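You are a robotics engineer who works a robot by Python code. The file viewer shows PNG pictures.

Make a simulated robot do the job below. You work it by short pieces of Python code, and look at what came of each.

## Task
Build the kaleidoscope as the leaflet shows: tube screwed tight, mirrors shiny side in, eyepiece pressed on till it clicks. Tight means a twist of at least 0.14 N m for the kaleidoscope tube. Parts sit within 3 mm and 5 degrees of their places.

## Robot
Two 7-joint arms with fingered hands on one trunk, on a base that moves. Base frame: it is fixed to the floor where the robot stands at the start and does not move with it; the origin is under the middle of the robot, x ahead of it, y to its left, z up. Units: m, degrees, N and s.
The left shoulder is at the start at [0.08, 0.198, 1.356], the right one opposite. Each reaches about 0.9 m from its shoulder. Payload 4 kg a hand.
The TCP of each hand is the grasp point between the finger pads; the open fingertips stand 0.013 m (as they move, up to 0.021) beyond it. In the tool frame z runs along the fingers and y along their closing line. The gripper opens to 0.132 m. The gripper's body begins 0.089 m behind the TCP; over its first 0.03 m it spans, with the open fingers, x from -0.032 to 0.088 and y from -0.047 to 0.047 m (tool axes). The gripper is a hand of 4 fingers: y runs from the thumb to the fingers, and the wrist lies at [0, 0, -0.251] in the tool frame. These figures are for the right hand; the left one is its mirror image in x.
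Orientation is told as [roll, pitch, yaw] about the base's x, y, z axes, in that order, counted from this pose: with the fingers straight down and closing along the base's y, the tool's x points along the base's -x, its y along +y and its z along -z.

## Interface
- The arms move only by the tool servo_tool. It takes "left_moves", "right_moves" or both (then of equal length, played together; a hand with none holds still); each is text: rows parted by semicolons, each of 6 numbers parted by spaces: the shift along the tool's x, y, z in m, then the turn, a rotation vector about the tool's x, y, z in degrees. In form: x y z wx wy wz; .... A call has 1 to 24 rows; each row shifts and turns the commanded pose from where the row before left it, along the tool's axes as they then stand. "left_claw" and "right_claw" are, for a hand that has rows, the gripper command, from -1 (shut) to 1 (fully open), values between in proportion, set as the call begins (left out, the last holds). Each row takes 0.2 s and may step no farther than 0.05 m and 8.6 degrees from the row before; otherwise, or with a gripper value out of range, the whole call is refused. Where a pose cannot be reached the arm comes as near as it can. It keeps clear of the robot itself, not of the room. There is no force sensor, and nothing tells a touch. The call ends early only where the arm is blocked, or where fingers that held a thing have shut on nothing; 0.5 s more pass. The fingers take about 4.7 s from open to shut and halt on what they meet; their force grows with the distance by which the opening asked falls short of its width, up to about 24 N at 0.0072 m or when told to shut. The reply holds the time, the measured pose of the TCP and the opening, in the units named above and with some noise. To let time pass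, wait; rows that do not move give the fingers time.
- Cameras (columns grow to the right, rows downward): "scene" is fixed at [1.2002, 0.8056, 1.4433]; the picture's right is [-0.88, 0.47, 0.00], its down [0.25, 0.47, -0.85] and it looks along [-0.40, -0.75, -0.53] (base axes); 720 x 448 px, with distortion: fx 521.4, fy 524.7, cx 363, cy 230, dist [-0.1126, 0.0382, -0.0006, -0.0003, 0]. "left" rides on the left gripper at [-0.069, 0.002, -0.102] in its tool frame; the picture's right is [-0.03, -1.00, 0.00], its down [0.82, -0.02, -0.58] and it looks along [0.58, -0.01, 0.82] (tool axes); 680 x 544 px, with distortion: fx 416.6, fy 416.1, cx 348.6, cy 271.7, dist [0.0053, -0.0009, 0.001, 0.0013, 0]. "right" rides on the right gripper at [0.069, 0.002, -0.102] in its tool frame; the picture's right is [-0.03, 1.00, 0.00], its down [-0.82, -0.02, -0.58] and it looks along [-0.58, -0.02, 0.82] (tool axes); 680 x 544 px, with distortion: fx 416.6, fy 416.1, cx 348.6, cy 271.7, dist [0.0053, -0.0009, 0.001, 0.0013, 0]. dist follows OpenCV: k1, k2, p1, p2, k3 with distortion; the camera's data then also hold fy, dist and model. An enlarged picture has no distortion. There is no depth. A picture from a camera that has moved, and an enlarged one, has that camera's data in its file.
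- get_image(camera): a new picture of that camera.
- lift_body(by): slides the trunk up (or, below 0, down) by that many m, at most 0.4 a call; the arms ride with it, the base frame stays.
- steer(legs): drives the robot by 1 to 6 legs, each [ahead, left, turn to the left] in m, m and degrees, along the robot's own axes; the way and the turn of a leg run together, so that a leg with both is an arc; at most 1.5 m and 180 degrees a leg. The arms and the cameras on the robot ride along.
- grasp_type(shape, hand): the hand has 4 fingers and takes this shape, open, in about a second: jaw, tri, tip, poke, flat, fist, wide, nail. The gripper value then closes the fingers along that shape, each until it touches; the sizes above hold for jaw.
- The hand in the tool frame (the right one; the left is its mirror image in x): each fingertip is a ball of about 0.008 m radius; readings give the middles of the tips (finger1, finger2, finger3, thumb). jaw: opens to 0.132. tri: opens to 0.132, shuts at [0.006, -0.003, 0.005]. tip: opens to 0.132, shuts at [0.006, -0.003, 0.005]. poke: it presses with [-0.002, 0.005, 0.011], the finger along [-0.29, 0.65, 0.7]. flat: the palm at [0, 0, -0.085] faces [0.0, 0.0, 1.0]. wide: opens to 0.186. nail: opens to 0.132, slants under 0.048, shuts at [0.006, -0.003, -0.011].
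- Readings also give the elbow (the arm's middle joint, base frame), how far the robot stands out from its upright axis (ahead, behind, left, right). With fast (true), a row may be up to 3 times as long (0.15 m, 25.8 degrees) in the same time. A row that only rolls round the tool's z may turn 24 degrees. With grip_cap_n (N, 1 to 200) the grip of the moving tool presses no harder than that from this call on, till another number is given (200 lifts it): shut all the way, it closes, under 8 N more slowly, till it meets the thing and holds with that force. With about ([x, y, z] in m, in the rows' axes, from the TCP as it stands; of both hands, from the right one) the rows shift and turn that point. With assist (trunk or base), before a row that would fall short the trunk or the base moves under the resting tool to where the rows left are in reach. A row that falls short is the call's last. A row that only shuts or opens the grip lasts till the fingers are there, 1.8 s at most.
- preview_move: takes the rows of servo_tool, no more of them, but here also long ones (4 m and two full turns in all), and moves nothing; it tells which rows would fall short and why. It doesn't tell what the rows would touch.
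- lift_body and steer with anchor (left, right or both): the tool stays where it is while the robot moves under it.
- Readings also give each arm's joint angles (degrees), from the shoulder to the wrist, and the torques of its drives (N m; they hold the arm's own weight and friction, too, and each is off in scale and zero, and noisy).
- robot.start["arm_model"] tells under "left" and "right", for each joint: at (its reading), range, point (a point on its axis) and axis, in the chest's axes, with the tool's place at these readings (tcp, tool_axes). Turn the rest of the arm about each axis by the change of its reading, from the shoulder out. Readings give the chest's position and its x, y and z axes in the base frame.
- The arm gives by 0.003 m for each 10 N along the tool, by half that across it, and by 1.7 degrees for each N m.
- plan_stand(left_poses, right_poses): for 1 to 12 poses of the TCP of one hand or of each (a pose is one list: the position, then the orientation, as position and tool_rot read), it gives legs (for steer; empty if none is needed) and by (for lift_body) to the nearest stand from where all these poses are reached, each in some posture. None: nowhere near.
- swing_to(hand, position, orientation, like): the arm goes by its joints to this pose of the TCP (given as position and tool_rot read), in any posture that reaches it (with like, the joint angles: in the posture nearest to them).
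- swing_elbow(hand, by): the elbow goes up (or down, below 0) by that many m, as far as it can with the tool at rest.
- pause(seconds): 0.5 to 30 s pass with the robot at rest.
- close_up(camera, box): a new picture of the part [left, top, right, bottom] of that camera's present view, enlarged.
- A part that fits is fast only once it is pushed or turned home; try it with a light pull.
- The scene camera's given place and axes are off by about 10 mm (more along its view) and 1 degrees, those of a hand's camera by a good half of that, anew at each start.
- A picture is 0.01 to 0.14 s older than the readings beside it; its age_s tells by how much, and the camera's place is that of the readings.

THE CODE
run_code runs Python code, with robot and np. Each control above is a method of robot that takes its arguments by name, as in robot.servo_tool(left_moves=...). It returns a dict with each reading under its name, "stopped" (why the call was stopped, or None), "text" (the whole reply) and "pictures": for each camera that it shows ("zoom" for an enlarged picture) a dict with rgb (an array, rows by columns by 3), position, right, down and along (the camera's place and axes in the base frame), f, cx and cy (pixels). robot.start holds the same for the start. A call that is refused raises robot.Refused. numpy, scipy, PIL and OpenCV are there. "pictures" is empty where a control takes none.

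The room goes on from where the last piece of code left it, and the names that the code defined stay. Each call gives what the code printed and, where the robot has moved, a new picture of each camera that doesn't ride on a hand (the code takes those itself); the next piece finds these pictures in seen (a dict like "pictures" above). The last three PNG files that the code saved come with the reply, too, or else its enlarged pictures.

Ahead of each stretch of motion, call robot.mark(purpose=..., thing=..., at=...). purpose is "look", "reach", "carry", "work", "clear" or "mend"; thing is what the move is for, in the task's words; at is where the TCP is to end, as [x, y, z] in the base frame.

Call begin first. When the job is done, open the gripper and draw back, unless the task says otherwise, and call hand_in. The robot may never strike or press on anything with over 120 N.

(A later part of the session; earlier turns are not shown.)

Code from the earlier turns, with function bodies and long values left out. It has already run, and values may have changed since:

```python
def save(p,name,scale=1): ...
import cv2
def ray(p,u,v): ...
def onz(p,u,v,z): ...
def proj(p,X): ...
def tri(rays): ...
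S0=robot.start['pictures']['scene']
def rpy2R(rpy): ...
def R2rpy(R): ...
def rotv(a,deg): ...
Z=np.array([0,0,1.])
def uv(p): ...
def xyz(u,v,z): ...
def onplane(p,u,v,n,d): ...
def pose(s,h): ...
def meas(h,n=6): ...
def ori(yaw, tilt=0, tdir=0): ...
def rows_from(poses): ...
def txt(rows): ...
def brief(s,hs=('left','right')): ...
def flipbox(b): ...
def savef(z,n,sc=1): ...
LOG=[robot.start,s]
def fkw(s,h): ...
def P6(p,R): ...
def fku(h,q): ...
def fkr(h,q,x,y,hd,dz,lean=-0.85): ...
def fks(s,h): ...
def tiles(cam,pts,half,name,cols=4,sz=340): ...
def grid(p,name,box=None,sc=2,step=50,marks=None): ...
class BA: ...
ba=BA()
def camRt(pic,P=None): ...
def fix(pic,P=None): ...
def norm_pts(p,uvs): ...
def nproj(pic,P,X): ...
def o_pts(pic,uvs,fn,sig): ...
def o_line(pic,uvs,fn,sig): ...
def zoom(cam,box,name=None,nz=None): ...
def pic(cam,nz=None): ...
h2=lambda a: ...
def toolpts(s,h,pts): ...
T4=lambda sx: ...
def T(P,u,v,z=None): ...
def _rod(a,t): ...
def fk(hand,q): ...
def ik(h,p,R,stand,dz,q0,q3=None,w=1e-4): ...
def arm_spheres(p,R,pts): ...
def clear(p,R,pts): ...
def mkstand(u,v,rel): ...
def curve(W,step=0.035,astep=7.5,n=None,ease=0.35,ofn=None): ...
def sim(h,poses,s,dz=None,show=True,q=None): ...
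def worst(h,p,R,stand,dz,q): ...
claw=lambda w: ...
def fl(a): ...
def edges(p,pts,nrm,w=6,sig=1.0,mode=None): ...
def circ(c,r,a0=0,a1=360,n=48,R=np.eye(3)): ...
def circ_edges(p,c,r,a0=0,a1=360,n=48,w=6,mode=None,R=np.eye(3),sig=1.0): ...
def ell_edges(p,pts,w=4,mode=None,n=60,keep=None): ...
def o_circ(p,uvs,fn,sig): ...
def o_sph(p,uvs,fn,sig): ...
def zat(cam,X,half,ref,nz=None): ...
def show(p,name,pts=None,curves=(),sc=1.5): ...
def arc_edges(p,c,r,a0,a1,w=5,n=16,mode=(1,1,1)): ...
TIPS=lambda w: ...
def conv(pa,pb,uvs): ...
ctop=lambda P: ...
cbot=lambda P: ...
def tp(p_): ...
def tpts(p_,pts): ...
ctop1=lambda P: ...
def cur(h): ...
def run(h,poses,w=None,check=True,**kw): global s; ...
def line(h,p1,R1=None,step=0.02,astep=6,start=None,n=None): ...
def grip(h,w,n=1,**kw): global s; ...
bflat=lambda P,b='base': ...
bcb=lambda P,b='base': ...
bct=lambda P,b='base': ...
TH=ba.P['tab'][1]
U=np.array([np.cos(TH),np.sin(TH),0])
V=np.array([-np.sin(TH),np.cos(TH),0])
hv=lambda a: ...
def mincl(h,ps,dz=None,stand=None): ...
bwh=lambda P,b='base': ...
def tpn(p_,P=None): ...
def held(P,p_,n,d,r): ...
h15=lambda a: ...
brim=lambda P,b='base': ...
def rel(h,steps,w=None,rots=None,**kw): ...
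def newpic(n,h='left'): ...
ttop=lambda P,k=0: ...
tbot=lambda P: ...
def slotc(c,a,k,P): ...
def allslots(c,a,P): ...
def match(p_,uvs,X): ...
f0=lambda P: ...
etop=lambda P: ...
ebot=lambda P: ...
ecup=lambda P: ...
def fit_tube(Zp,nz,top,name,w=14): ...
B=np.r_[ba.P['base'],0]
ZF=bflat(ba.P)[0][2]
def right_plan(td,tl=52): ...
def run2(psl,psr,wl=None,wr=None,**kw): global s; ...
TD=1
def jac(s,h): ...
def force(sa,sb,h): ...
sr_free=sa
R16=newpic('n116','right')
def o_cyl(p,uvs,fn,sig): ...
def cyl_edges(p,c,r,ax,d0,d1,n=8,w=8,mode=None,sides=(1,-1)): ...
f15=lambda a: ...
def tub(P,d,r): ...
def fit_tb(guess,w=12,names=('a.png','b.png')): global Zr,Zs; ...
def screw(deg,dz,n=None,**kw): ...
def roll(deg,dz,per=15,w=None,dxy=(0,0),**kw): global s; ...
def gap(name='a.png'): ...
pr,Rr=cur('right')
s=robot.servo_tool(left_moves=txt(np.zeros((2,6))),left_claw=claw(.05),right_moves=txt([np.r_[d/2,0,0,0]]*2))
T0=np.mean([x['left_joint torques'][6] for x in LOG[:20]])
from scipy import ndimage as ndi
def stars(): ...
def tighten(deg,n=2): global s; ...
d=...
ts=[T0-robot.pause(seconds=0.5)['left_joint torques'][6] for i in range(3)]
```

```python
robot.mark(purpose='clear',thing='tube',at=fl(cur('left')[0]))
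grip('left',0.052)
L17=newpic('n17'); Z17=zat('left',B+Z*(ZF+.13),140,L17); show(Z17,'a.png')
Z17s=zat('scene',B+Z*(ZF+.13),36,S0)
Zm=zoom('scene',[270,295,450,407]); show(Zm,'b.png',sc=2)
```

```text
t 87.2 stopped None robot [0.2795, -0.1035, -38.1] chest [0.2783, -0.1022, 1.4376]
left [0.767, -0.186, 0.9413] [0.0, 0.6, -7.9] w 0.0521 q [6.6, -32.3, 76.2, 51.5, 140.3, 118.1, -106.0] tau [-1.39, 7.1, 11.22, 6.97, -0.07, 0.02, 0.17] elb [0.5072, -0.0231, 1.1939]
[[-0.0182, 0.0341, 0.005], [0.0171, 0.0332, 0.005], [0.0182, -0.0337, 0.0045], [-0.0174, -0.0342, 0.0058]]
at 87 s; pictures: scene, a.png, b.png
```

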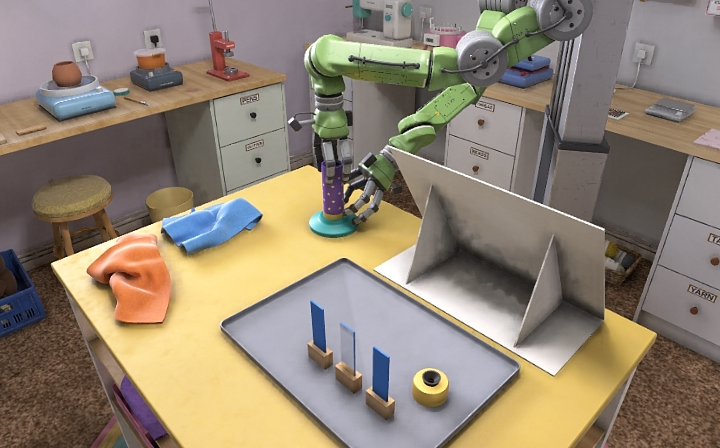

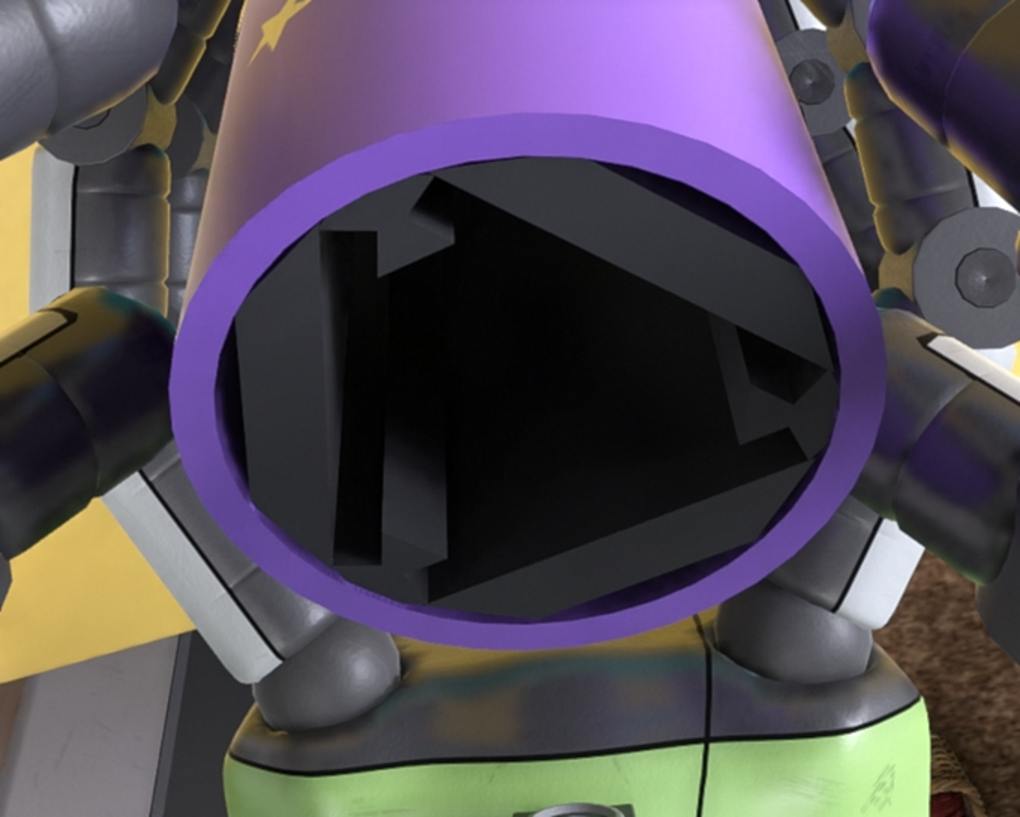

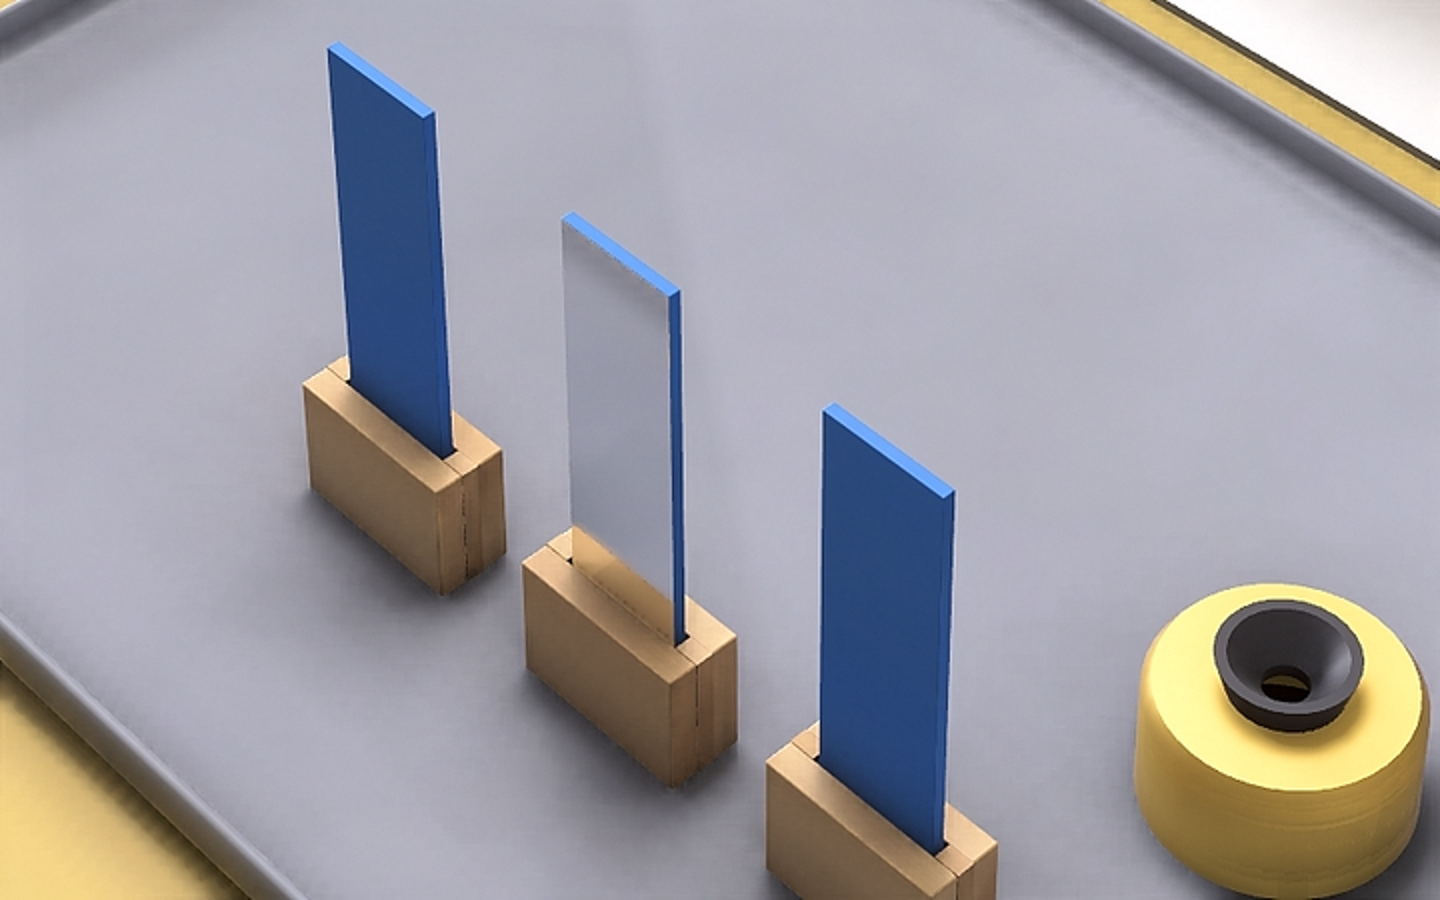

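```python
ba.par('top',[*B[:2],ZF+.13],[.003,.003,.001]); ba.par('ta',[np.radians(82)])
f1=lambda P:allslots(P['top'],P['ta'][0],P)
q17=h15([(319,230),(377,232),(333,565),(381,564),(434,177),(410,211),(828,369),(794,403),(810,457),(789,428),(428,603)])
i17=match(Z17,q17,f1(ba.P)); print(i17); ba.obs['sl17']=o_pts(Z17,q17,lambda P:f1(P)[i17],1)
ba.solve(['top','ta'],['sl17']); print(ba.P['top'],np.degrees(ba.P['ta']))
ba.par('hold',[0.01,0.021,0.03]); ba.par('md',[0.0015,0.015,0.125],[.0003,.001,1])
HQ={1:([(303,384),(439,492),(502,449),(310,490),(442,597),(506,553)],[0,1,2,3,4,5]),2:([(523,562),(672,682),(737,634),(527,668),(673,788),(738,740)],[0,1,2,3,4,5]),3:([(766,761),(997,842),(767,866)],[0,2,3])}
MQ={1:[(327,48),(337,41),(435,112),(425,119),(351,386),(452,452),(443,459)],2:[(561,219),(571,212),(681,290),(670,298),(573,564),(686,639),(675,647)],3:[(823,411),(834,403),(955,491),(944,500),(820,762),(944,847),(934,855)]}
ba.par('hyaw',[TH],.03)
def holdc(P,k):
    a,b,h=P['hold']; return np.array([[a,-b,h],[a,b,h],[-a,b,h],[a,-b,0],[a,b,0],[-a,b,0]])@rotv(Z,np.degrees(P['hyaw'][0])).T+np.r_[P['h%d'%k],P['trayz'][0]]
def mframe(P,k):
    m=P['m%d'%k]; R=rotv(Z,np.degrees(P['hyaw'][0]))@cv2.Rodrigues(np.array(m[2:5]))[0]; return np.r_[P['h%d'%k]+m[:2],P['trayz'][0]],R
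def mpts(P,k,h):
    c,R=mframe(P,k); a,b,L=P['md']; return np.array([[a,-b,h],[-a,-b,h],[-a,b,h],[a,b,h]])@R.T+c
for k,v in ((1,-.072),(2,0),(3,.072)):
    ba.par('h%d'%k,xyz(.997,v,0)[:2]); ba.par('m%d'%k,np.zeros(5),[.0005,.0005,.015,.025,.015])
    ba.obs['hs%d'%k]=o_pts(Zm,h2(HQ[k][0]),lambda P,k=k:holdc(P,k)[HQ[k][1]],.6)
    ba.obs['ms%d'%k]=o_pts(Zm,h2(MQ[k]),lambda P,k=k:np.r_[mpts(P,k,P['md'][2]),mpts(P,k,P['hold'][2])[[0,2,3]]],.6)
ba.solve(['hold','md','hyaw']+[a+str(k) for a in 'hm' for k in (1,2,3)],[a+str(k) for a in ('hs','ms') for k in (1,2,3)])
print(ba.P['hold'],ba.P['md'],ba.sd['md'],np.degrees(ba.P['hyaw']))
for k in (1,2,3): print(uv(mpts(ba.P,k,ba.P['md'][2]).mean(0)),uv(mframe(ba.P,k)[0]),np.degrees(ba.P['m%d'%k][2:]).round(2))
```

```text
[1, 2, 0, 6, 8, 11, 9, 10, 4, 7, 5]
{'sl17': 3.9}
[ 0.76600261 -0.18686045  0.95965681] [83.22823838]
{'hs1': 0.82, 'hs2': 0.34, 'hs3': 0.77, 'ms1': 0.42, 'ms2': 0.33, 'ms3': 0.33}
[0.00871964 0.02168868 0.02987761] [0.00136633 0.01486568 0.12153871] [5.78545186e-05 9.02066597e-05 6.52876741e-04] [16.67001874]
[ 0.9955 -0.071   0.925 ] [ 0.9947 -0.0722  0.8035] [-0.56  0.39  0.13]
[ 0.9955 -0.0012  0.925 ] [ 0.9945 -0.0021  0.8035] [-0.42  0.45  0.13]
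[0.9956 0.0687 0.925 ] [0.9944 0.0679 0.8035] [-0.38  0.6  -0.32]
at 87 s; pictures: none, as the robot has not moved
```

```python
i17=[1,2,0,3,8,11,9,10,4,7,5]; ba.solve(['top','ta'],['sl17']); print(ba.P['top'],np.degrees(ba.P['ta']))
mtop=lambda k:mpts(ba.P,k,ba.P['md'][2]).mean(0)
YM=np.degrees(ba.P['hyaw'][0])+90
pl,Rl=cur('left'); y0=R2rpy(Rl)[2]
W=[[*pl,y0,0,0],[*(pl+Z*.045),y0+3,0,0],[*xyz(.82,-.33,1.02),50,0,0],[*(mtop(1)-V*.03-U*.02+Z*.07),YM-5,0,0],[*(mtop(1)+Z*.038),YM,0,0]]
psl=curve(W,step=.036); psl[0]=(pl,Rl); mincl('left',psl)
pr,Rr=cur('right'); n=len(psl)-1; psr=[(pr+(Z*.003-hv(TD)*.0005)*min(1,i/4),Rr) for i in range(n+1)]
robot.mark(purpose='reach',thing='mirror',at=fl(mtop(1)-Z*.002))
run2(psl,psr); print(force(sr_free,s,'right'))
L18=newpic('n18'); Z18=zat('left',mtop(1)-Z*.035,135,L18)
def mwire(k): 
    t=mpts(ba.P,k,ba.P['md'][2]); b=mpts(ba.P,k,ba.P['hold'][2]); return np.r_[t,b]
show(Z18,'a.png',proj(fix(Z18),mwire(1)),sc=2)
```

```text
{'sl17': 1.19}
[ 0.76596882 -0.18688282  0.95965235] [83.32936734]
[0.103 0.106 0.101 0.094 0.086 0.078 0.07  0.063 0.057 0.051 0.045 0.041
 0.041 0.042 0.044 0.048 0.052 0.06  0.069 0.074] [ 60.  28.  41.  19. 146. 107. -39.]
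t 91.7 stopped None robot [0.2795, -0.1035, -38.1] chest [0.2814, -0.1006, 1.4373]
left [0.9748, 0.2112, 0.9609] [0.2, 0.0, 106.6] w 0.0521 q [60.5, 28.6, 32.4, 30.7, 143.6, 111.9, -42.1] tau [-1.77, 17.16, 12.39, 6.96, -0.19, -0.03, 0.19] elb [0.689, 0.0945, 1.2363]
right [0.7406, -0.186, 0.8423] [0.9, -52.4, 0.4] w 0.0641 q [-58.1, -1.8, 10.7, 66.0, 139.6, 32.0, 123.1] tau [2.2, 6.95, 6.32, 3.32, -0.33, 0.49, -0.1] elb [0.272, -0.2882, 1.1057]
left at [0.9745 0.2121 0.9608] err mm [-1.   1.6 -2.2] deg [-0.02  0.05 -0.07] leaflet 0.107
right at [ 0.7392 -0.1854  0.8403] err mm [ 1.   0.2 -5.1] deg [-0.05  0.22  0.14] leaflet 0.111
[ 2.8 -1.9 -8.3]
at 92 s; pictures: scene, a.png
```

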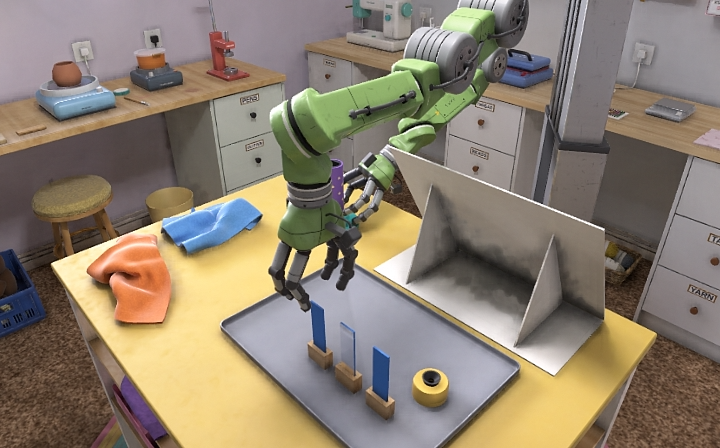

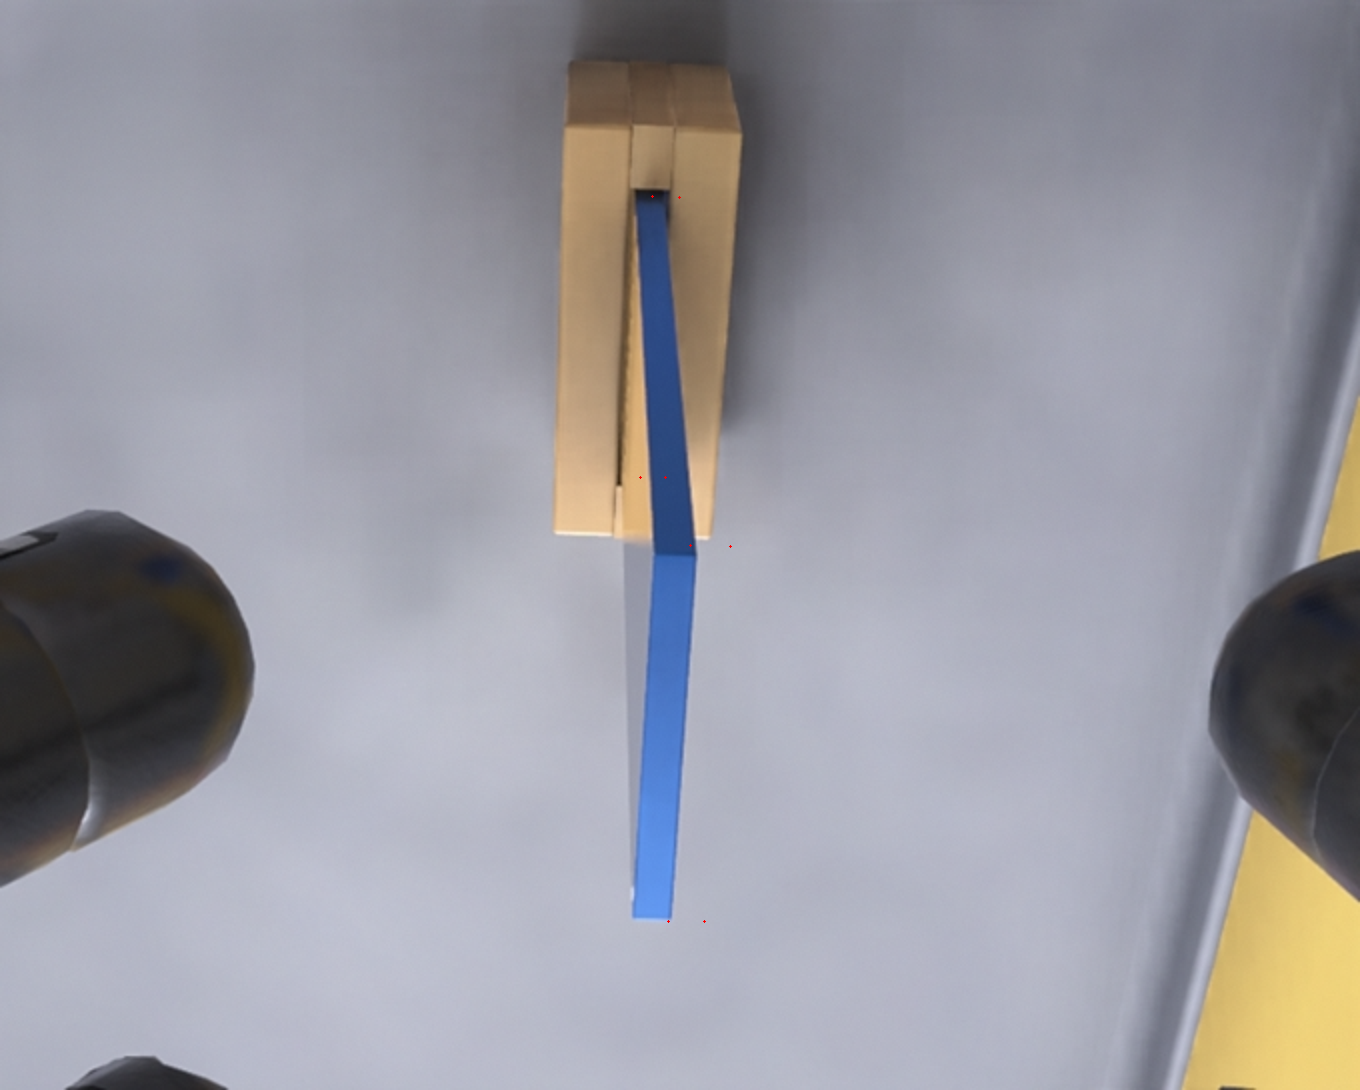

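```python
def add_mirror_view(k,Zp,top,low,hold):
    ba.obs['mh%d'%k]=o_pts(Zp,h2(top+low),lambda P:np.r_[mpts(P,k,P['md'][2]),mpts(P,k,P['hold'][2])[[2,3]]],.8)
    ba.obs['hh%d'%k]=o_pts(Zp,h2(hold),lambda P:holdc(P,k)[[0,1,2,4,5]],1.0)
    ba.solve(['hold','md','hyaw',Zp['nz']]+[a+str(j) for a in 'hm' for j in (1,2,3)],[o for o in ba.obs if o[:2] in('hs','ms','mh','hh') and o[2:] in('1','2','3')])
    print(ba.P['hold'],ba.P['md'],np.degrees(ba.P['hyaw']),ba.P[Zp['nz']].round(4),uv(mtop(k)),np.degrees(ba.P['m%d'%k][2:]).round(2))
    p,R=tpn(Zp); print('top in tool',(R.T@(mtop(k)-p)).round(4))
add_mirror_view(1,Z18,[(671,919),(633,917),(654,554),(696,555)],[(636,197),(664,198)],[(710,539),(742,130),(564,123),(728,66),(569,61)])
pl,Rl=tpn(Z18); YM=np.degrees(ba.P['hyaw'][0]+ba.P['m1'][4])+90; pg=mtop(1)-Z*.002
ps=curve([[*pl,YM,0,0],[*(pg+Z*.02),YM,0,0],[*pg,YM,0,0]],step=.011); ps[0]=(pl,Rl)
run('left',ps,w=0.016)
L19=newpic('n19'); Z19=zat('left',mtop(1)-Z*.007,135,L19)
show(Z19,'a.png',proj(fix(Z19),np.r_[mwire(1)[:4],tpts(Z19,TIPS(s['left_grip_width']))]),sc=2)
```

```text
{'hs1': 1.05, 'ms1': 0.63, 'hs2': 0.47, 'ms2': 0.55, 'hs3': 0.64, 'ms3': 0.45, 'mh1': 0.64, 'hh1': 0.69}
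[0.00882055 0.02174076 0.02969957] [0.00141456 0.01488542 0.12016407] [16.41723922] [ 0.0012  0.0003 -0.0006 -0.001   0.0009 -0.0003] [ 0.9945 -0.0724  0.9237] [ 0.11 -0.07 -0.  ]
top in tool [0.0032 0.0018 0.0379]
t 93.8 stopped None robot [0.2796, -0.1035, -38.1] chest [0.2818, -0.1002, 1.4373]
left [0.9738, 0.2085, 0.9226] [0.1, 0.0, 106.6] w 0.0156 q [60.1, 31.0, 25.4, 29.9, 147.3, 104.1, -37.9] tau [-1.48, 17.33, 11.86, 6.86, -0.27, 0.14, 0.13] elb [0.6937, 0.0948, 1.2236]
at [0.9739 0.2073 0.9233] err mm [-1.  -1.6  1.6] deg [-0.14 -0.07  0.16] leaflet clearance 0.092
at 94 s; pictures: scene, a.png
```

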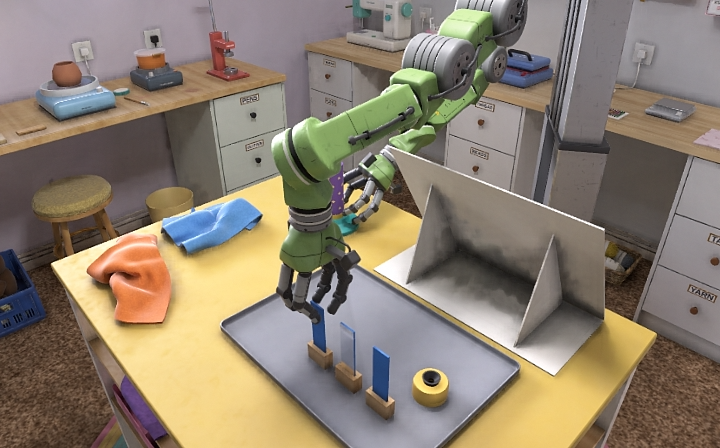

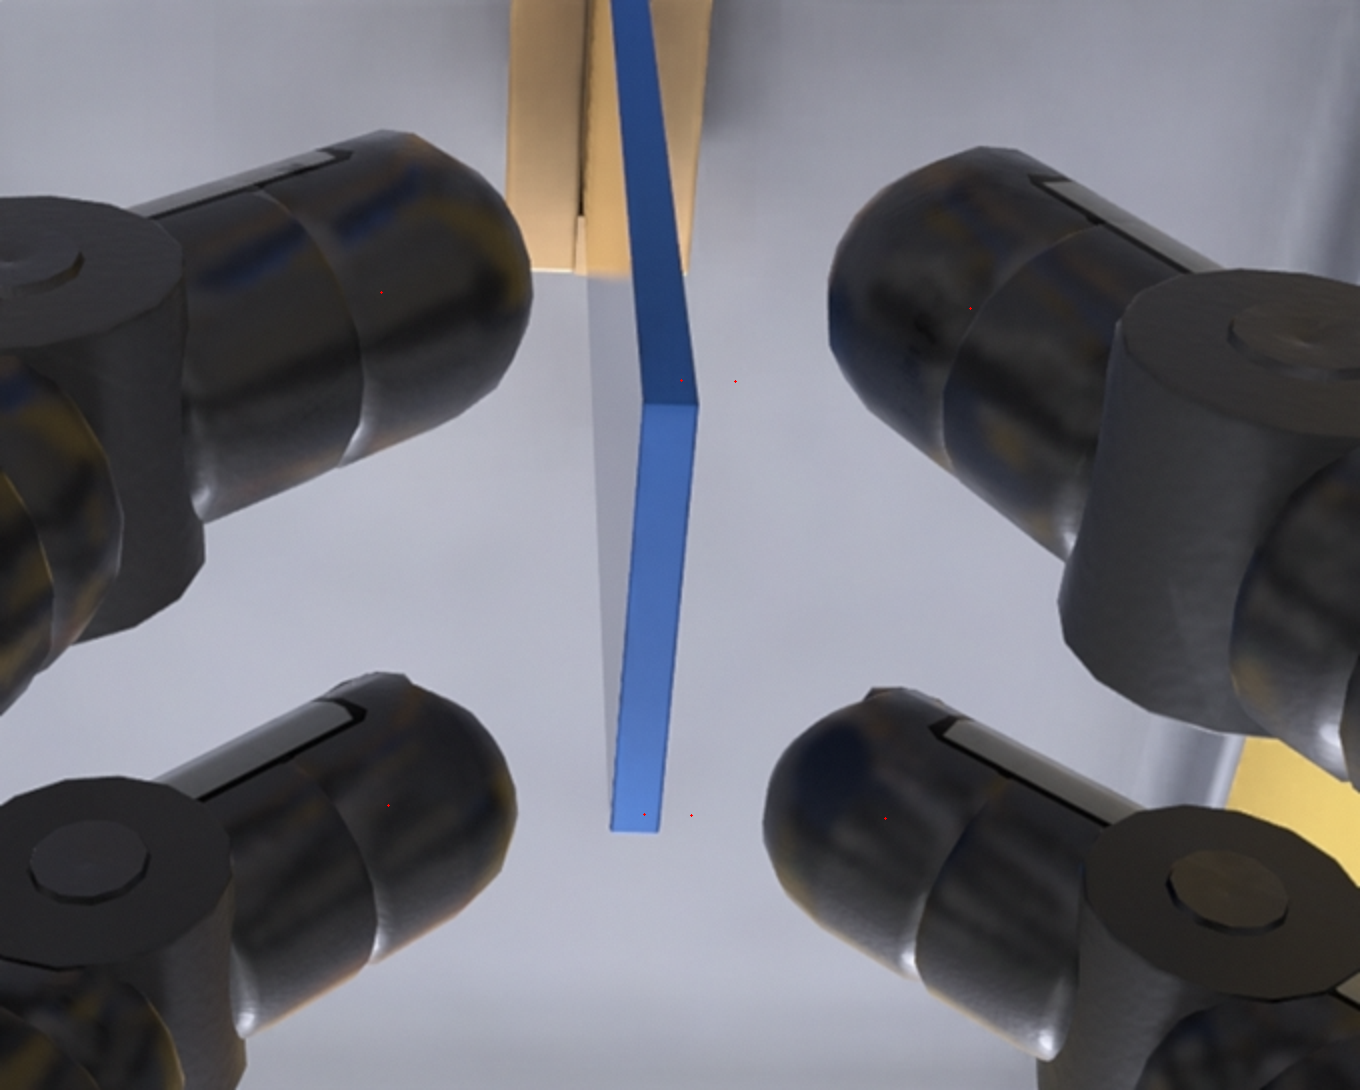

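```python
ba.pri['n19']=(np.zeros(6),np.array([.0012]*3+[.0015]*3))
ba.obs['g19']=o_pts(Z19,h2([(659,832),(610,831),(643,404),(698,405)]),lambda P:mpts(P,1,P['md'][2]),.8)
ba.obs['g19h']=o_pts(Z19,h2([(687,275)]),lambda P:holdc(P,1)[0],1.5)
ba.solve(['n19'],['g19','g19h']); p,R=tpn(Z19); print(ba.P['n19'].round(4),ba.sd['n19'].round(4),'top in tool',(R.T@(mtop(1)-p)).round(4))
Z19s=zat('scene',mtop(1),50,S0); X=TIPS(.0156)@R.T+p; f=fix(Z19s)
def ball_outline(f,X,r=.0083):
    v=X-f['position']; v/=np.linalg.norm(v); a=np.cross(v,Z); a/=np.linalg.norm(a); return circ(X,r,R=np.c_[a,np.cross(v,a),v])
show(Z19s,'b.png',proj(f,mwire(1)),[ball_outline(f,x) for x in X])
```

```text
{'g19': 0.5, 'g19h': 0.41}
[ 0.0019 -0.0011 -0.001   0.0004  0.0007 -0.0003] [0.0002 0.0002 0.0004 0.0013 0.0014 0.0014] top in tool [ 0.0003  0.0004 -0.0002]
at 94 s; pictures: b.png
```

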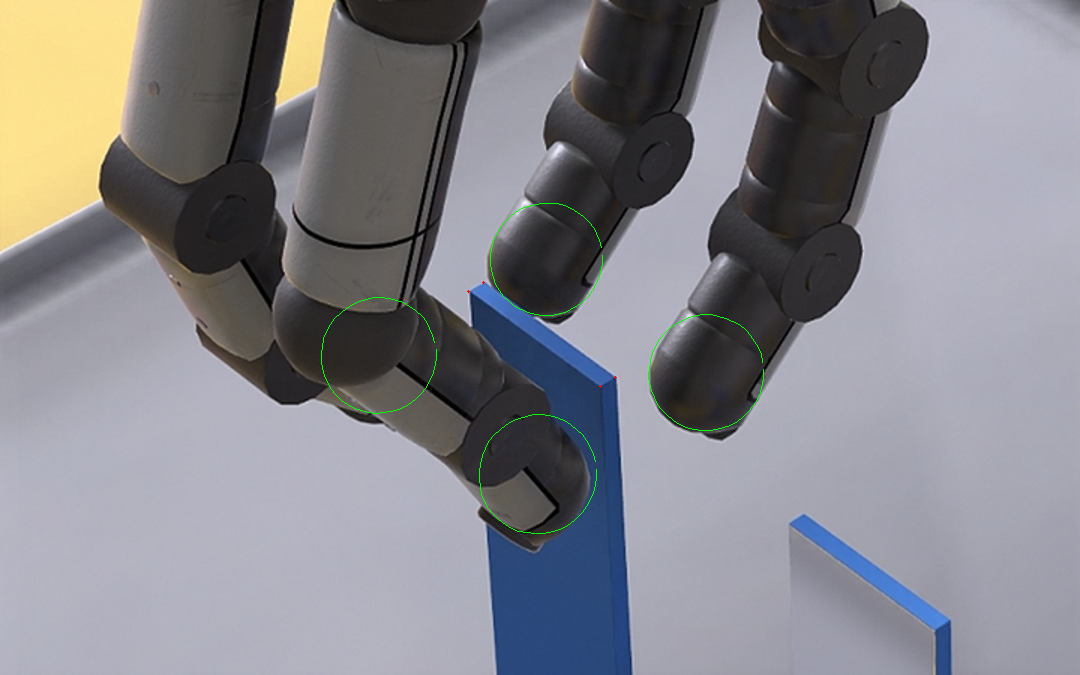

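```python
rel('left',[R@np.array([.0003,.0004,.0025])]+[[0,0,0]]*4,w=0,grip_cap_n=10); print(s['left_fingertips'])
L20=newpic('n20'); Z20=zat('left',mtop(1)-Z*.02,160,L20); show(Z20,'a.png',sc=1.5)
Z20s=zat('scene',mtop(1)-Z*.03,80,S0); show(Z20s,'b.png',proj(fix(Z20s),mwire(1)))
```

```text
t 95.3 stopped None robot [0.2795, -0.1035, -38.1] chest [0.2815, -0.1001, 1.4373]
left [0.9735, 0.2075, 0.9199] [0.1, 0.0, 106.5] w 0.0 q [60.0, 31.1, 25.0, 29.8, 147.6, 103.6, -37.6] tau [-1.42, 17.13, 12.11, 6.89, -0.18, 0.16, 0.17] elb [0.6909, 0.0941, 1.2239]
at [0.9743 0.2066 0.9195] err mm [ 0.7 -0.3 -1.3] deg [ 0.13  0.11 -0.08] leaflet clearance 0.091
[[-0.0183, 0.0071, 0.005], [0.0186, 0.0058, 0.0041], [0.0181, -0.0036, 0.0032], [-0.0192, -0.0056, 0.0044]]
at 95 s; pictures: scene, a.png, b.png
```

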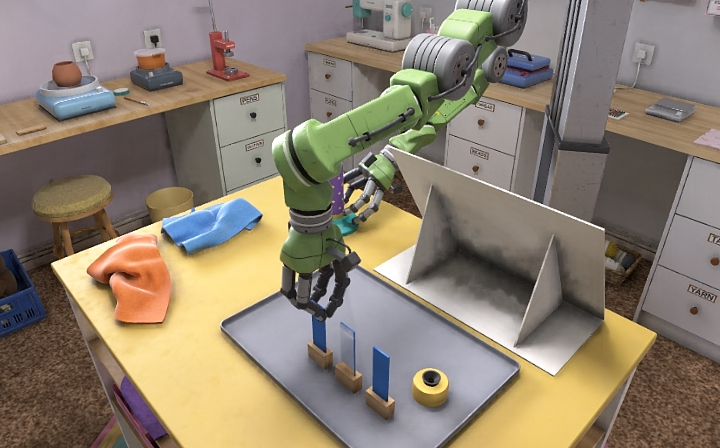

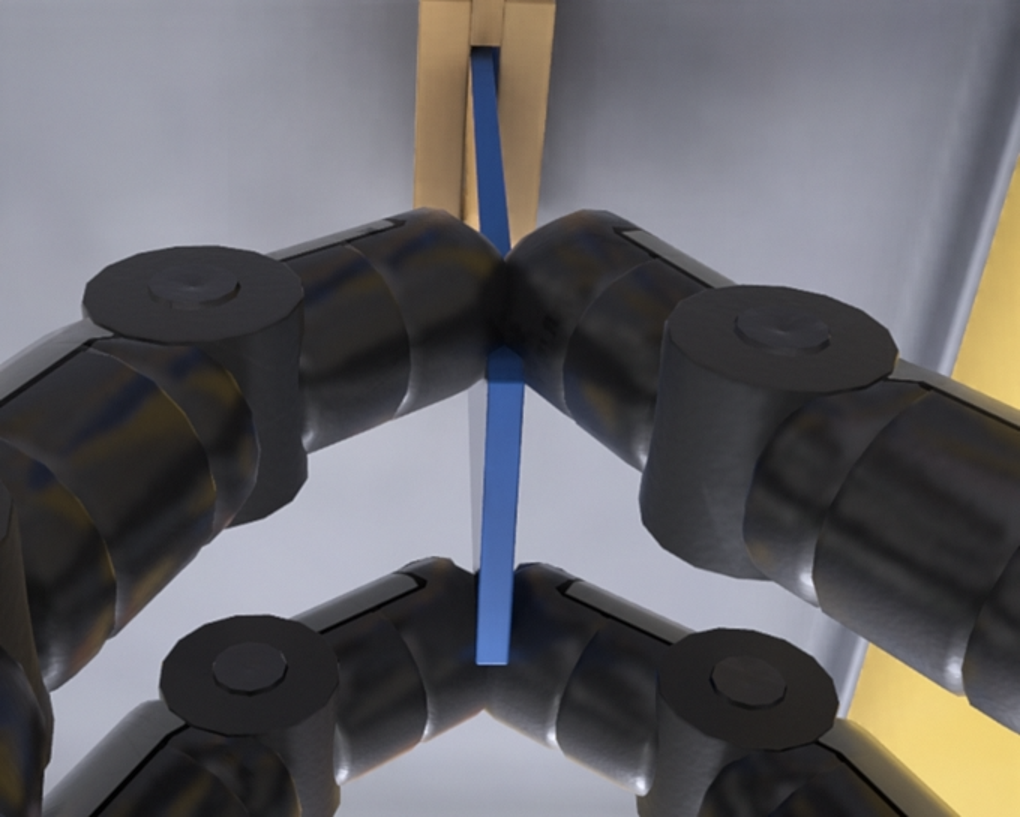

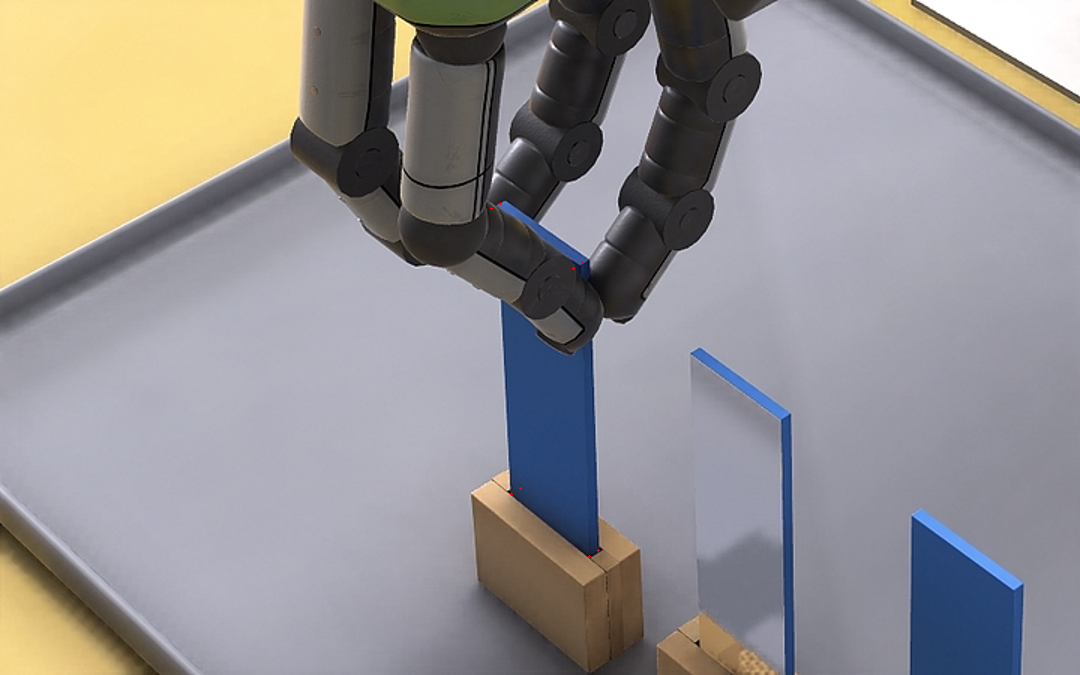

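```python
robot.mark(purpose='carry',thing='mirror',at=fl(ba.P['top']+hv(323.3)*.012+Z*.03))
rel('left',[[0,0,.004],[0,0,.008],[0,0,.01],[0,0,.011],[0,0,.011]]); print(s['left_fingertips'])
L21=newpic('n21'); Z21=zat('left',tpts(L21,[[0,0,.035]]),165,L21); show(Z21,'a.png',sc=2)
Z21s=zat('scene',tpts(L21,[[0,0,.055]]),72,S0); show(Z21s,'b.png',sc=2)
```

```text
t 96.8 stopped None robot [0.2795, -0.1035, -38.1] chest [0.2815, -0.1002, 1.4373]
left [0.9721, 0.2084, 0.9642] [-0.1, 0.1, 106.5] w 0.0 q [60.1, 26.9, 33.8, 32.1, 142.8, 113.3, -42.5] tau [-1.24, 17.76, 11.73, 6.65, -0.15, 0.01, 0.16] elb [0.6855, 0.0924, 1.2322]
at [0.9721 0.2077 0.9626] err mm [-2.2  1.1 -1. ] deg [-0.01 -0.11  0.07] leaflet clearance 0.104
[[-0.0183, 0.0071, 0.005], [0.0186, 0.0058, 0.0041], [0.0181, -0.0036, 0.0032], [-0.0192, -0.0056, 0.0044]]
at 97 s; pictures: scene, a.png, b.png
```

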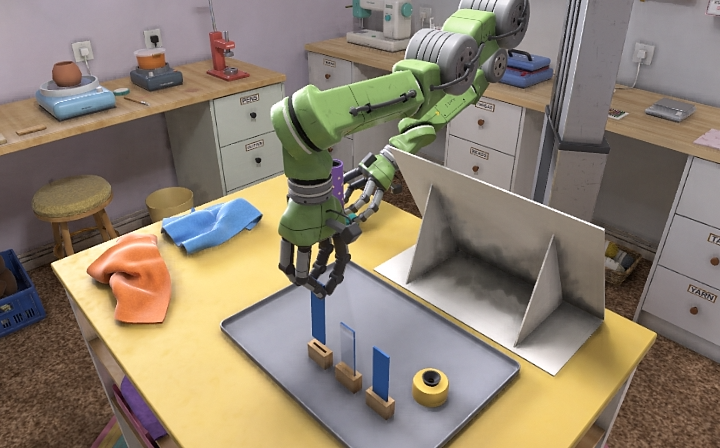

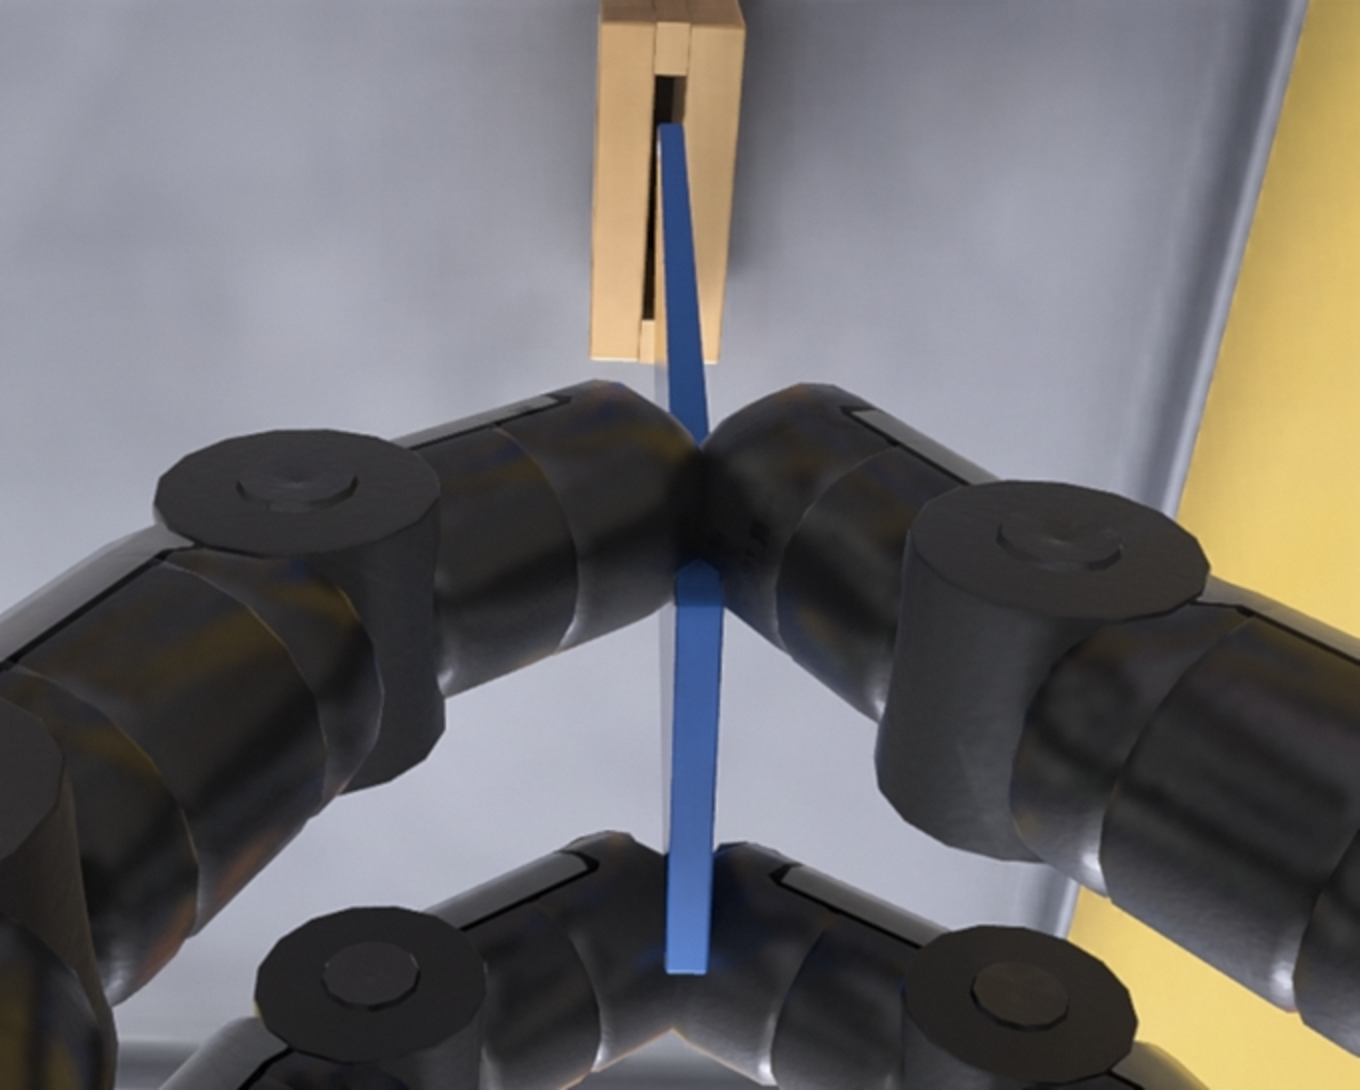

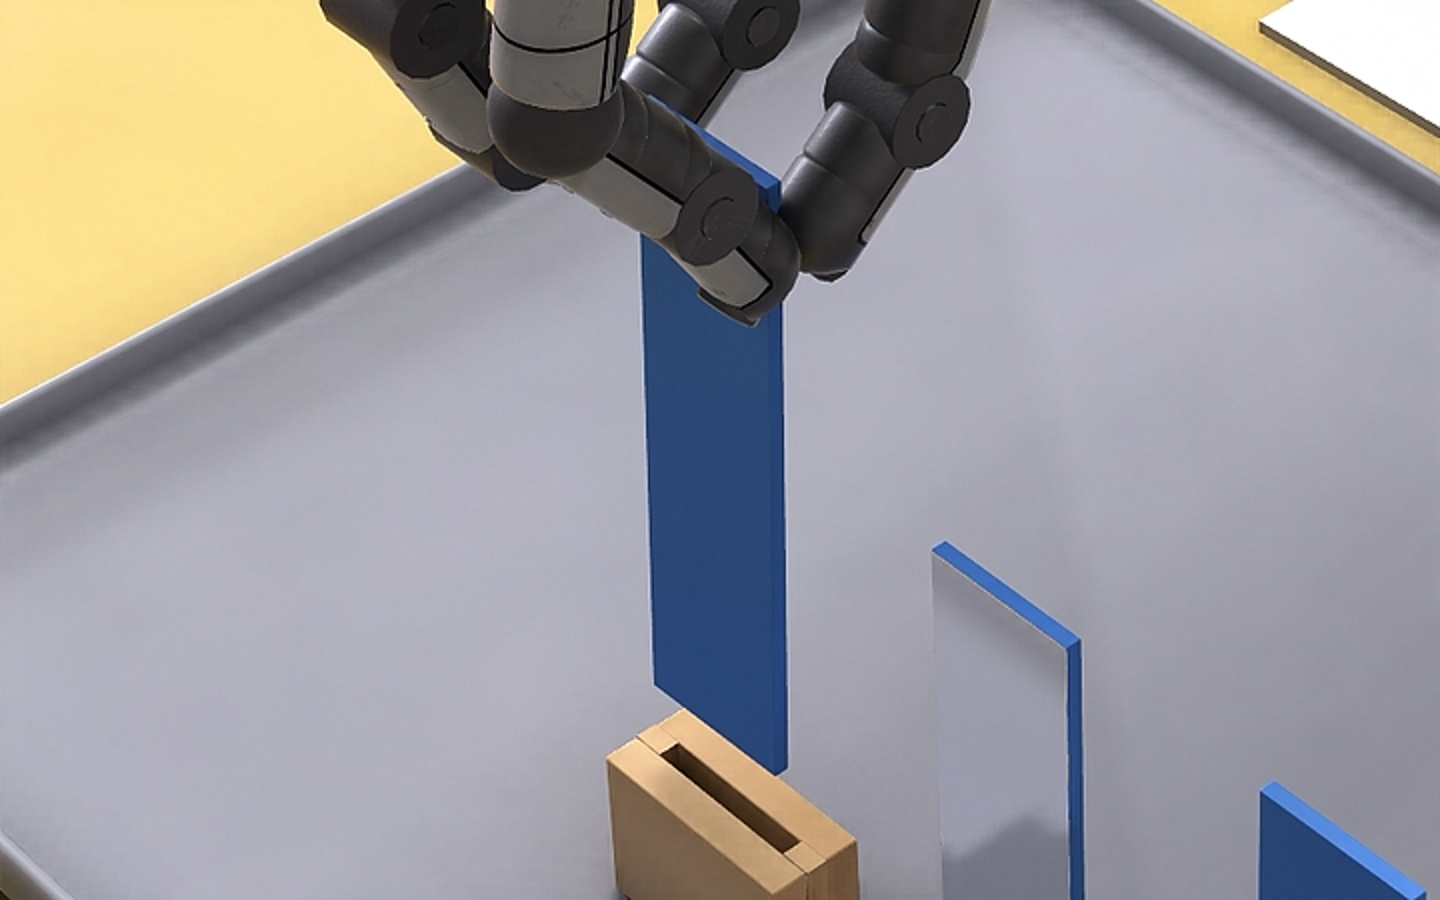

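```python
ba.par('ML',[0.117]); MW,MT=0.0149,0.00143
def hm_pts(h,idx,L):
    X=np.array([[a*MW,b*MT,c*L] for a,b,c in idx]); return X@cv2.Rodrigues(np.array(h[3:]))[0].T+h[:3]
def hmw(P,Zp,idx,n='hm'):
    p,R=tpn(Zp,P); return hm_pts(P[n],idx,P['ML'][0])@R.T+p
HI=[(1,1,0),(1,-1,0),(-1,1,0),(-1,-1,0),(-1,1,1),(-1,-1,1)]
ba.par('hm',[0,0,-.003,0,0,0],[.002]*3+[.03]*3,force=True); ba.pri['n21']=(np.zeros(6),np.array([.0012]*3+[.0015]*3))
ba.obs['k1']=o_pts(Z21,h2([(666,974),(707,974),(675,604),(724,605),(659,123),(682,124)]),lambda P:hmw(P,Z21,HI),.6)
ba.obs['k2']=o_pts(Z21s,h2([(654,685),(776,776),(788,768),(781,181),(768,190)]),lambda P:hmw(P,Z21,[(1,-1,1),(-1,-1,1),(-1,1,1),(-1,1,0),(-1,-1,0)]),.6)
ba.obs['k3']=o_pts(Z21,h2([(718,364),(745,25),(598,20)]),lambda P:holdc(P,1)[:3],.8)
ba.solve(['hm','ML','n21'],['k1','k2','k3']); print(ba.P['hm'][:3].round(4),np.degrees(ba.P['hm'][3:]).round(2),ba.P['ML'],ba.P['n21'].round(4))
# slot frame: ex along the mirror's x (tool x), ey like tool y, ez down; sg=+1 if +y is the outward (blue) side
def slot_frame(k,sg,P=None):
    P=ba.P if P is None else P; n=hv(np.degrees(P['ta'][0])+120*k); ey=sg*n; ez=-Z; ex=np.cross(ey,ez)
    return P['top']-Z*P['slot'][3]+n*(P['slot'][0]+P['slot'][1])/2,np.c_[ex,ey,ez]
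def tool_for(k,sg,along,out,up,tilt):
    """pose of the tool that puts the near bottom corner (mid thickness) at: along (from slot middle toward the camera end), out, up; tilt lowers that corner"""
    c,F=slot_frame(k,sg); h=ba.P['hm']; Rm=F@rotv([0,1,0],tilt); Rt=Rm@cv2.Rodrigues(np.array(h[3:]))[0].T
    X=c+F@np.array([-along,sg*out,-up]); return X-Rt@hm_pts(h,[(-1,0,1)],ba.P['ML'][0])[0],Rt
def mstate(Zp,k,sg):
    c,F=slot_frame(k,sg); X=(hmw(ba.P,Zp,[(-1,0,1),(1,0,1),(-1,0,0)])-c)@F*[-1,sg,-1]*1e3
    print('near corner (along,out,up) mm',X[0].round(2),'far corner',X[1].round(2),'tilt in plane %.2f out of plane %.2f yaw %.2f'%(np.degrees((X[2,0]-X[0,0])/117),np.degrees((X[2,1]-X[0,1])/117),np.degrees((X[1,1]-X[0,1])/30))); return X
K,SG=2,-1
pt,Rt=tool_for(K,SG,.008,-.001,.008,6); print(pt,R2rpy(Rt),hm_pts(ba.P['hm'],[(-1,0,1),(1,0,1)],.117)@Rt.T+pt)
def curve_rpy(W,**kw): return curve(W,ofn=lambda w:rpy2R([w[4],w[5],w[3]]),**kw)
def wp(p,R,near=None):
    r=R2rpy(R); y=r[2] if near is None else near+(r[2]-near+180)%360-180; return [*p,y,r[0],r[1]]
pl,Rl=tpn(Z21); w0=wp(pl,Rl); w1=wp(pt,Rt)
W=[w0,[*xyz(.93,-.22,1.05),90,0,0],[*xyz(.79,-.36,1.105),65,w1[4]/2,w1[5]/2],wp(pt+Z*.012,Rt),w1]
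ps=curve_rpy(W,step=.027); ps[0]=(pl,Rl); sim('left',ps,s); print(robot.preview_move(left_moves=txt(rows_from(ps)))['text'])
```

```text
{'k1': 0.55, 'k2': 0.42, 'k3': 1.13}
[-0.0018  0.0008 -0.0048] [ 0.97  1.3  -1.9 ] [0.11993315] [ 0.0016  0.0006 -0.0015  0.      0.0016  0.0008]
[ 0.77741157 -0.19098426  1.08332472] [ 0.78885559  4.71687779 51.40798041] [[ 0.77969015 -0.18674315  0.9701076 ]
 [ 0.76199066 -0.21051426  0.97322255]]
[ 0.99  -0.083  0.971] [ 59.  26.  36.  33. 142. 115. -44.] cl 0.106 worst 0.068 best 0.112 err 0.0000 0.0
[ 0.983 -0.103  0.984] [ 57.  22.  40.  35. 139. 120. -46.] cl 0.105 worst 0.063 best 0.145 err 0.0000 0.0
[ 0.975 -0.124  0.997] [ 55.  19.  44.  37. 137. 124. -48.] cl 0.105 worst 0.060 best 0.134 err 0.0000 0.0
[ 0.967 -0.144  1.01 ] [ 53.  16.  48.  38. 135. 128. -51.] cl 0.107 worst 0.057 best 0.128 err 0.0000 0.0
[ 0.958 -0.165  1.022] [ 50.  14.  52.  39. 132. 131. -53.] cl 0.109 worst 0.055 best 0.123 err 0.0000 0.0
[ 0.948 -0.185  1.033] [ 48.  11.  55.  39. 130. 134. -55.] cl 0.113 worst 0.054 best 0.160 err 0.0000 0.0
[ 0.937 -0.206  1.044] [ 45.   9.  59.  40. 128. 137. -57.] cl 0.117 worst 0.053 best 0.154 err 0.0000 0.0
[ 0.926 -0.227  1.053] [ 43.   7.  62.  40. 127. 139. -59.] cl 0.121 worst 0.053 best 0.151 err 0.0000 0.0
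[ 0.913 -0.247  1.062] [ 40.   4.  66.  39. 125. 142. -61.] cl 0.126 worst 0.053 best 0.148 err 0.0000 0.0
[ 0.899 -0.266  1.072] [ 37.   1.  70.  39. 123. 144. -63.] cl 0.131 worst 0.054 best 0.176 err 0.0000 0.0
[ 0.882 -0.284  1.08 ] [ 35.  -1.  75.  39. 122. 146. -65.] cl 0.137 worst 0.055 best 0.172 err 0.0000 0.0
[ 0.865 -0.301  1.088] [ 32.  -5.  79.  38. 121. 148. -67.] cl 0.144 worst 0.056 best 0.169 err 0.0000 0.0
[ 0.847 -0.317  1.095] [ 30.  -8.  83.  37. 120. 149. -68.] cl 0.151 worst 0.058 best 0.168 err 0.0000 0.0
[ 0.828 -0.333  1.1  ] [ 27. -11.  87.  37. 120. 150. -69.] cl 0.158 worst 0.061 best 0.168 err 0.0000 0.0
[ 0.807 -0.348  1.104] [ 24. -14.  90.  37. 119. 151. -70.] cl 0.165 worst 0.066 best 0.168 err 0.0000 0.0
[ 0.786 -0.362  1.105] [ 21. -17.  92.  38. 119. 152. -71.] cl 0.170 worst 0.071 best 0.170 err 0.0000 0.0
[ 0.764 -0.374  1.105] [ 18. -21.  95.  40. 119. 153. -72.] cl 0.170 worst 0.077 best 0.170 err 0.0000 0.0
[ 0.74  -0.384  1.104] [ 15. -24.  94.  44. 117. 156. -75.] cl 0.171 worst 0.084 best 0.171 err 0.0000 0.0
[ 0.716 -0.393  1.102] [ 12. -27.  95.  47. 116. 158. -77.] cl 0.174 worst 0.092 best 0.174 err 0.0000 0.0
[ 0.693 -0.401  1.096] [  9. -30.  95.  50. 116. 158. -77.] cl 0.177 worst 0.100 best 0.177 err 0.0000 0.0
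[ 0.693 -0.401  1.083] [  9. -30.  92.  52. 119. 155. -74.] cl 0.170 worst 0.102 best 0.170 err 0.0000 0.0
every row is in reach
left fingertips at the last pose, as now bent (base frame): [[0.781, -0.173, 1.077], [0.761, -0.203, 1.081], [0.768, -0.208, 1.082], [0.793, -0.181, 1.077]]
at 97 s; pictures: scene
```

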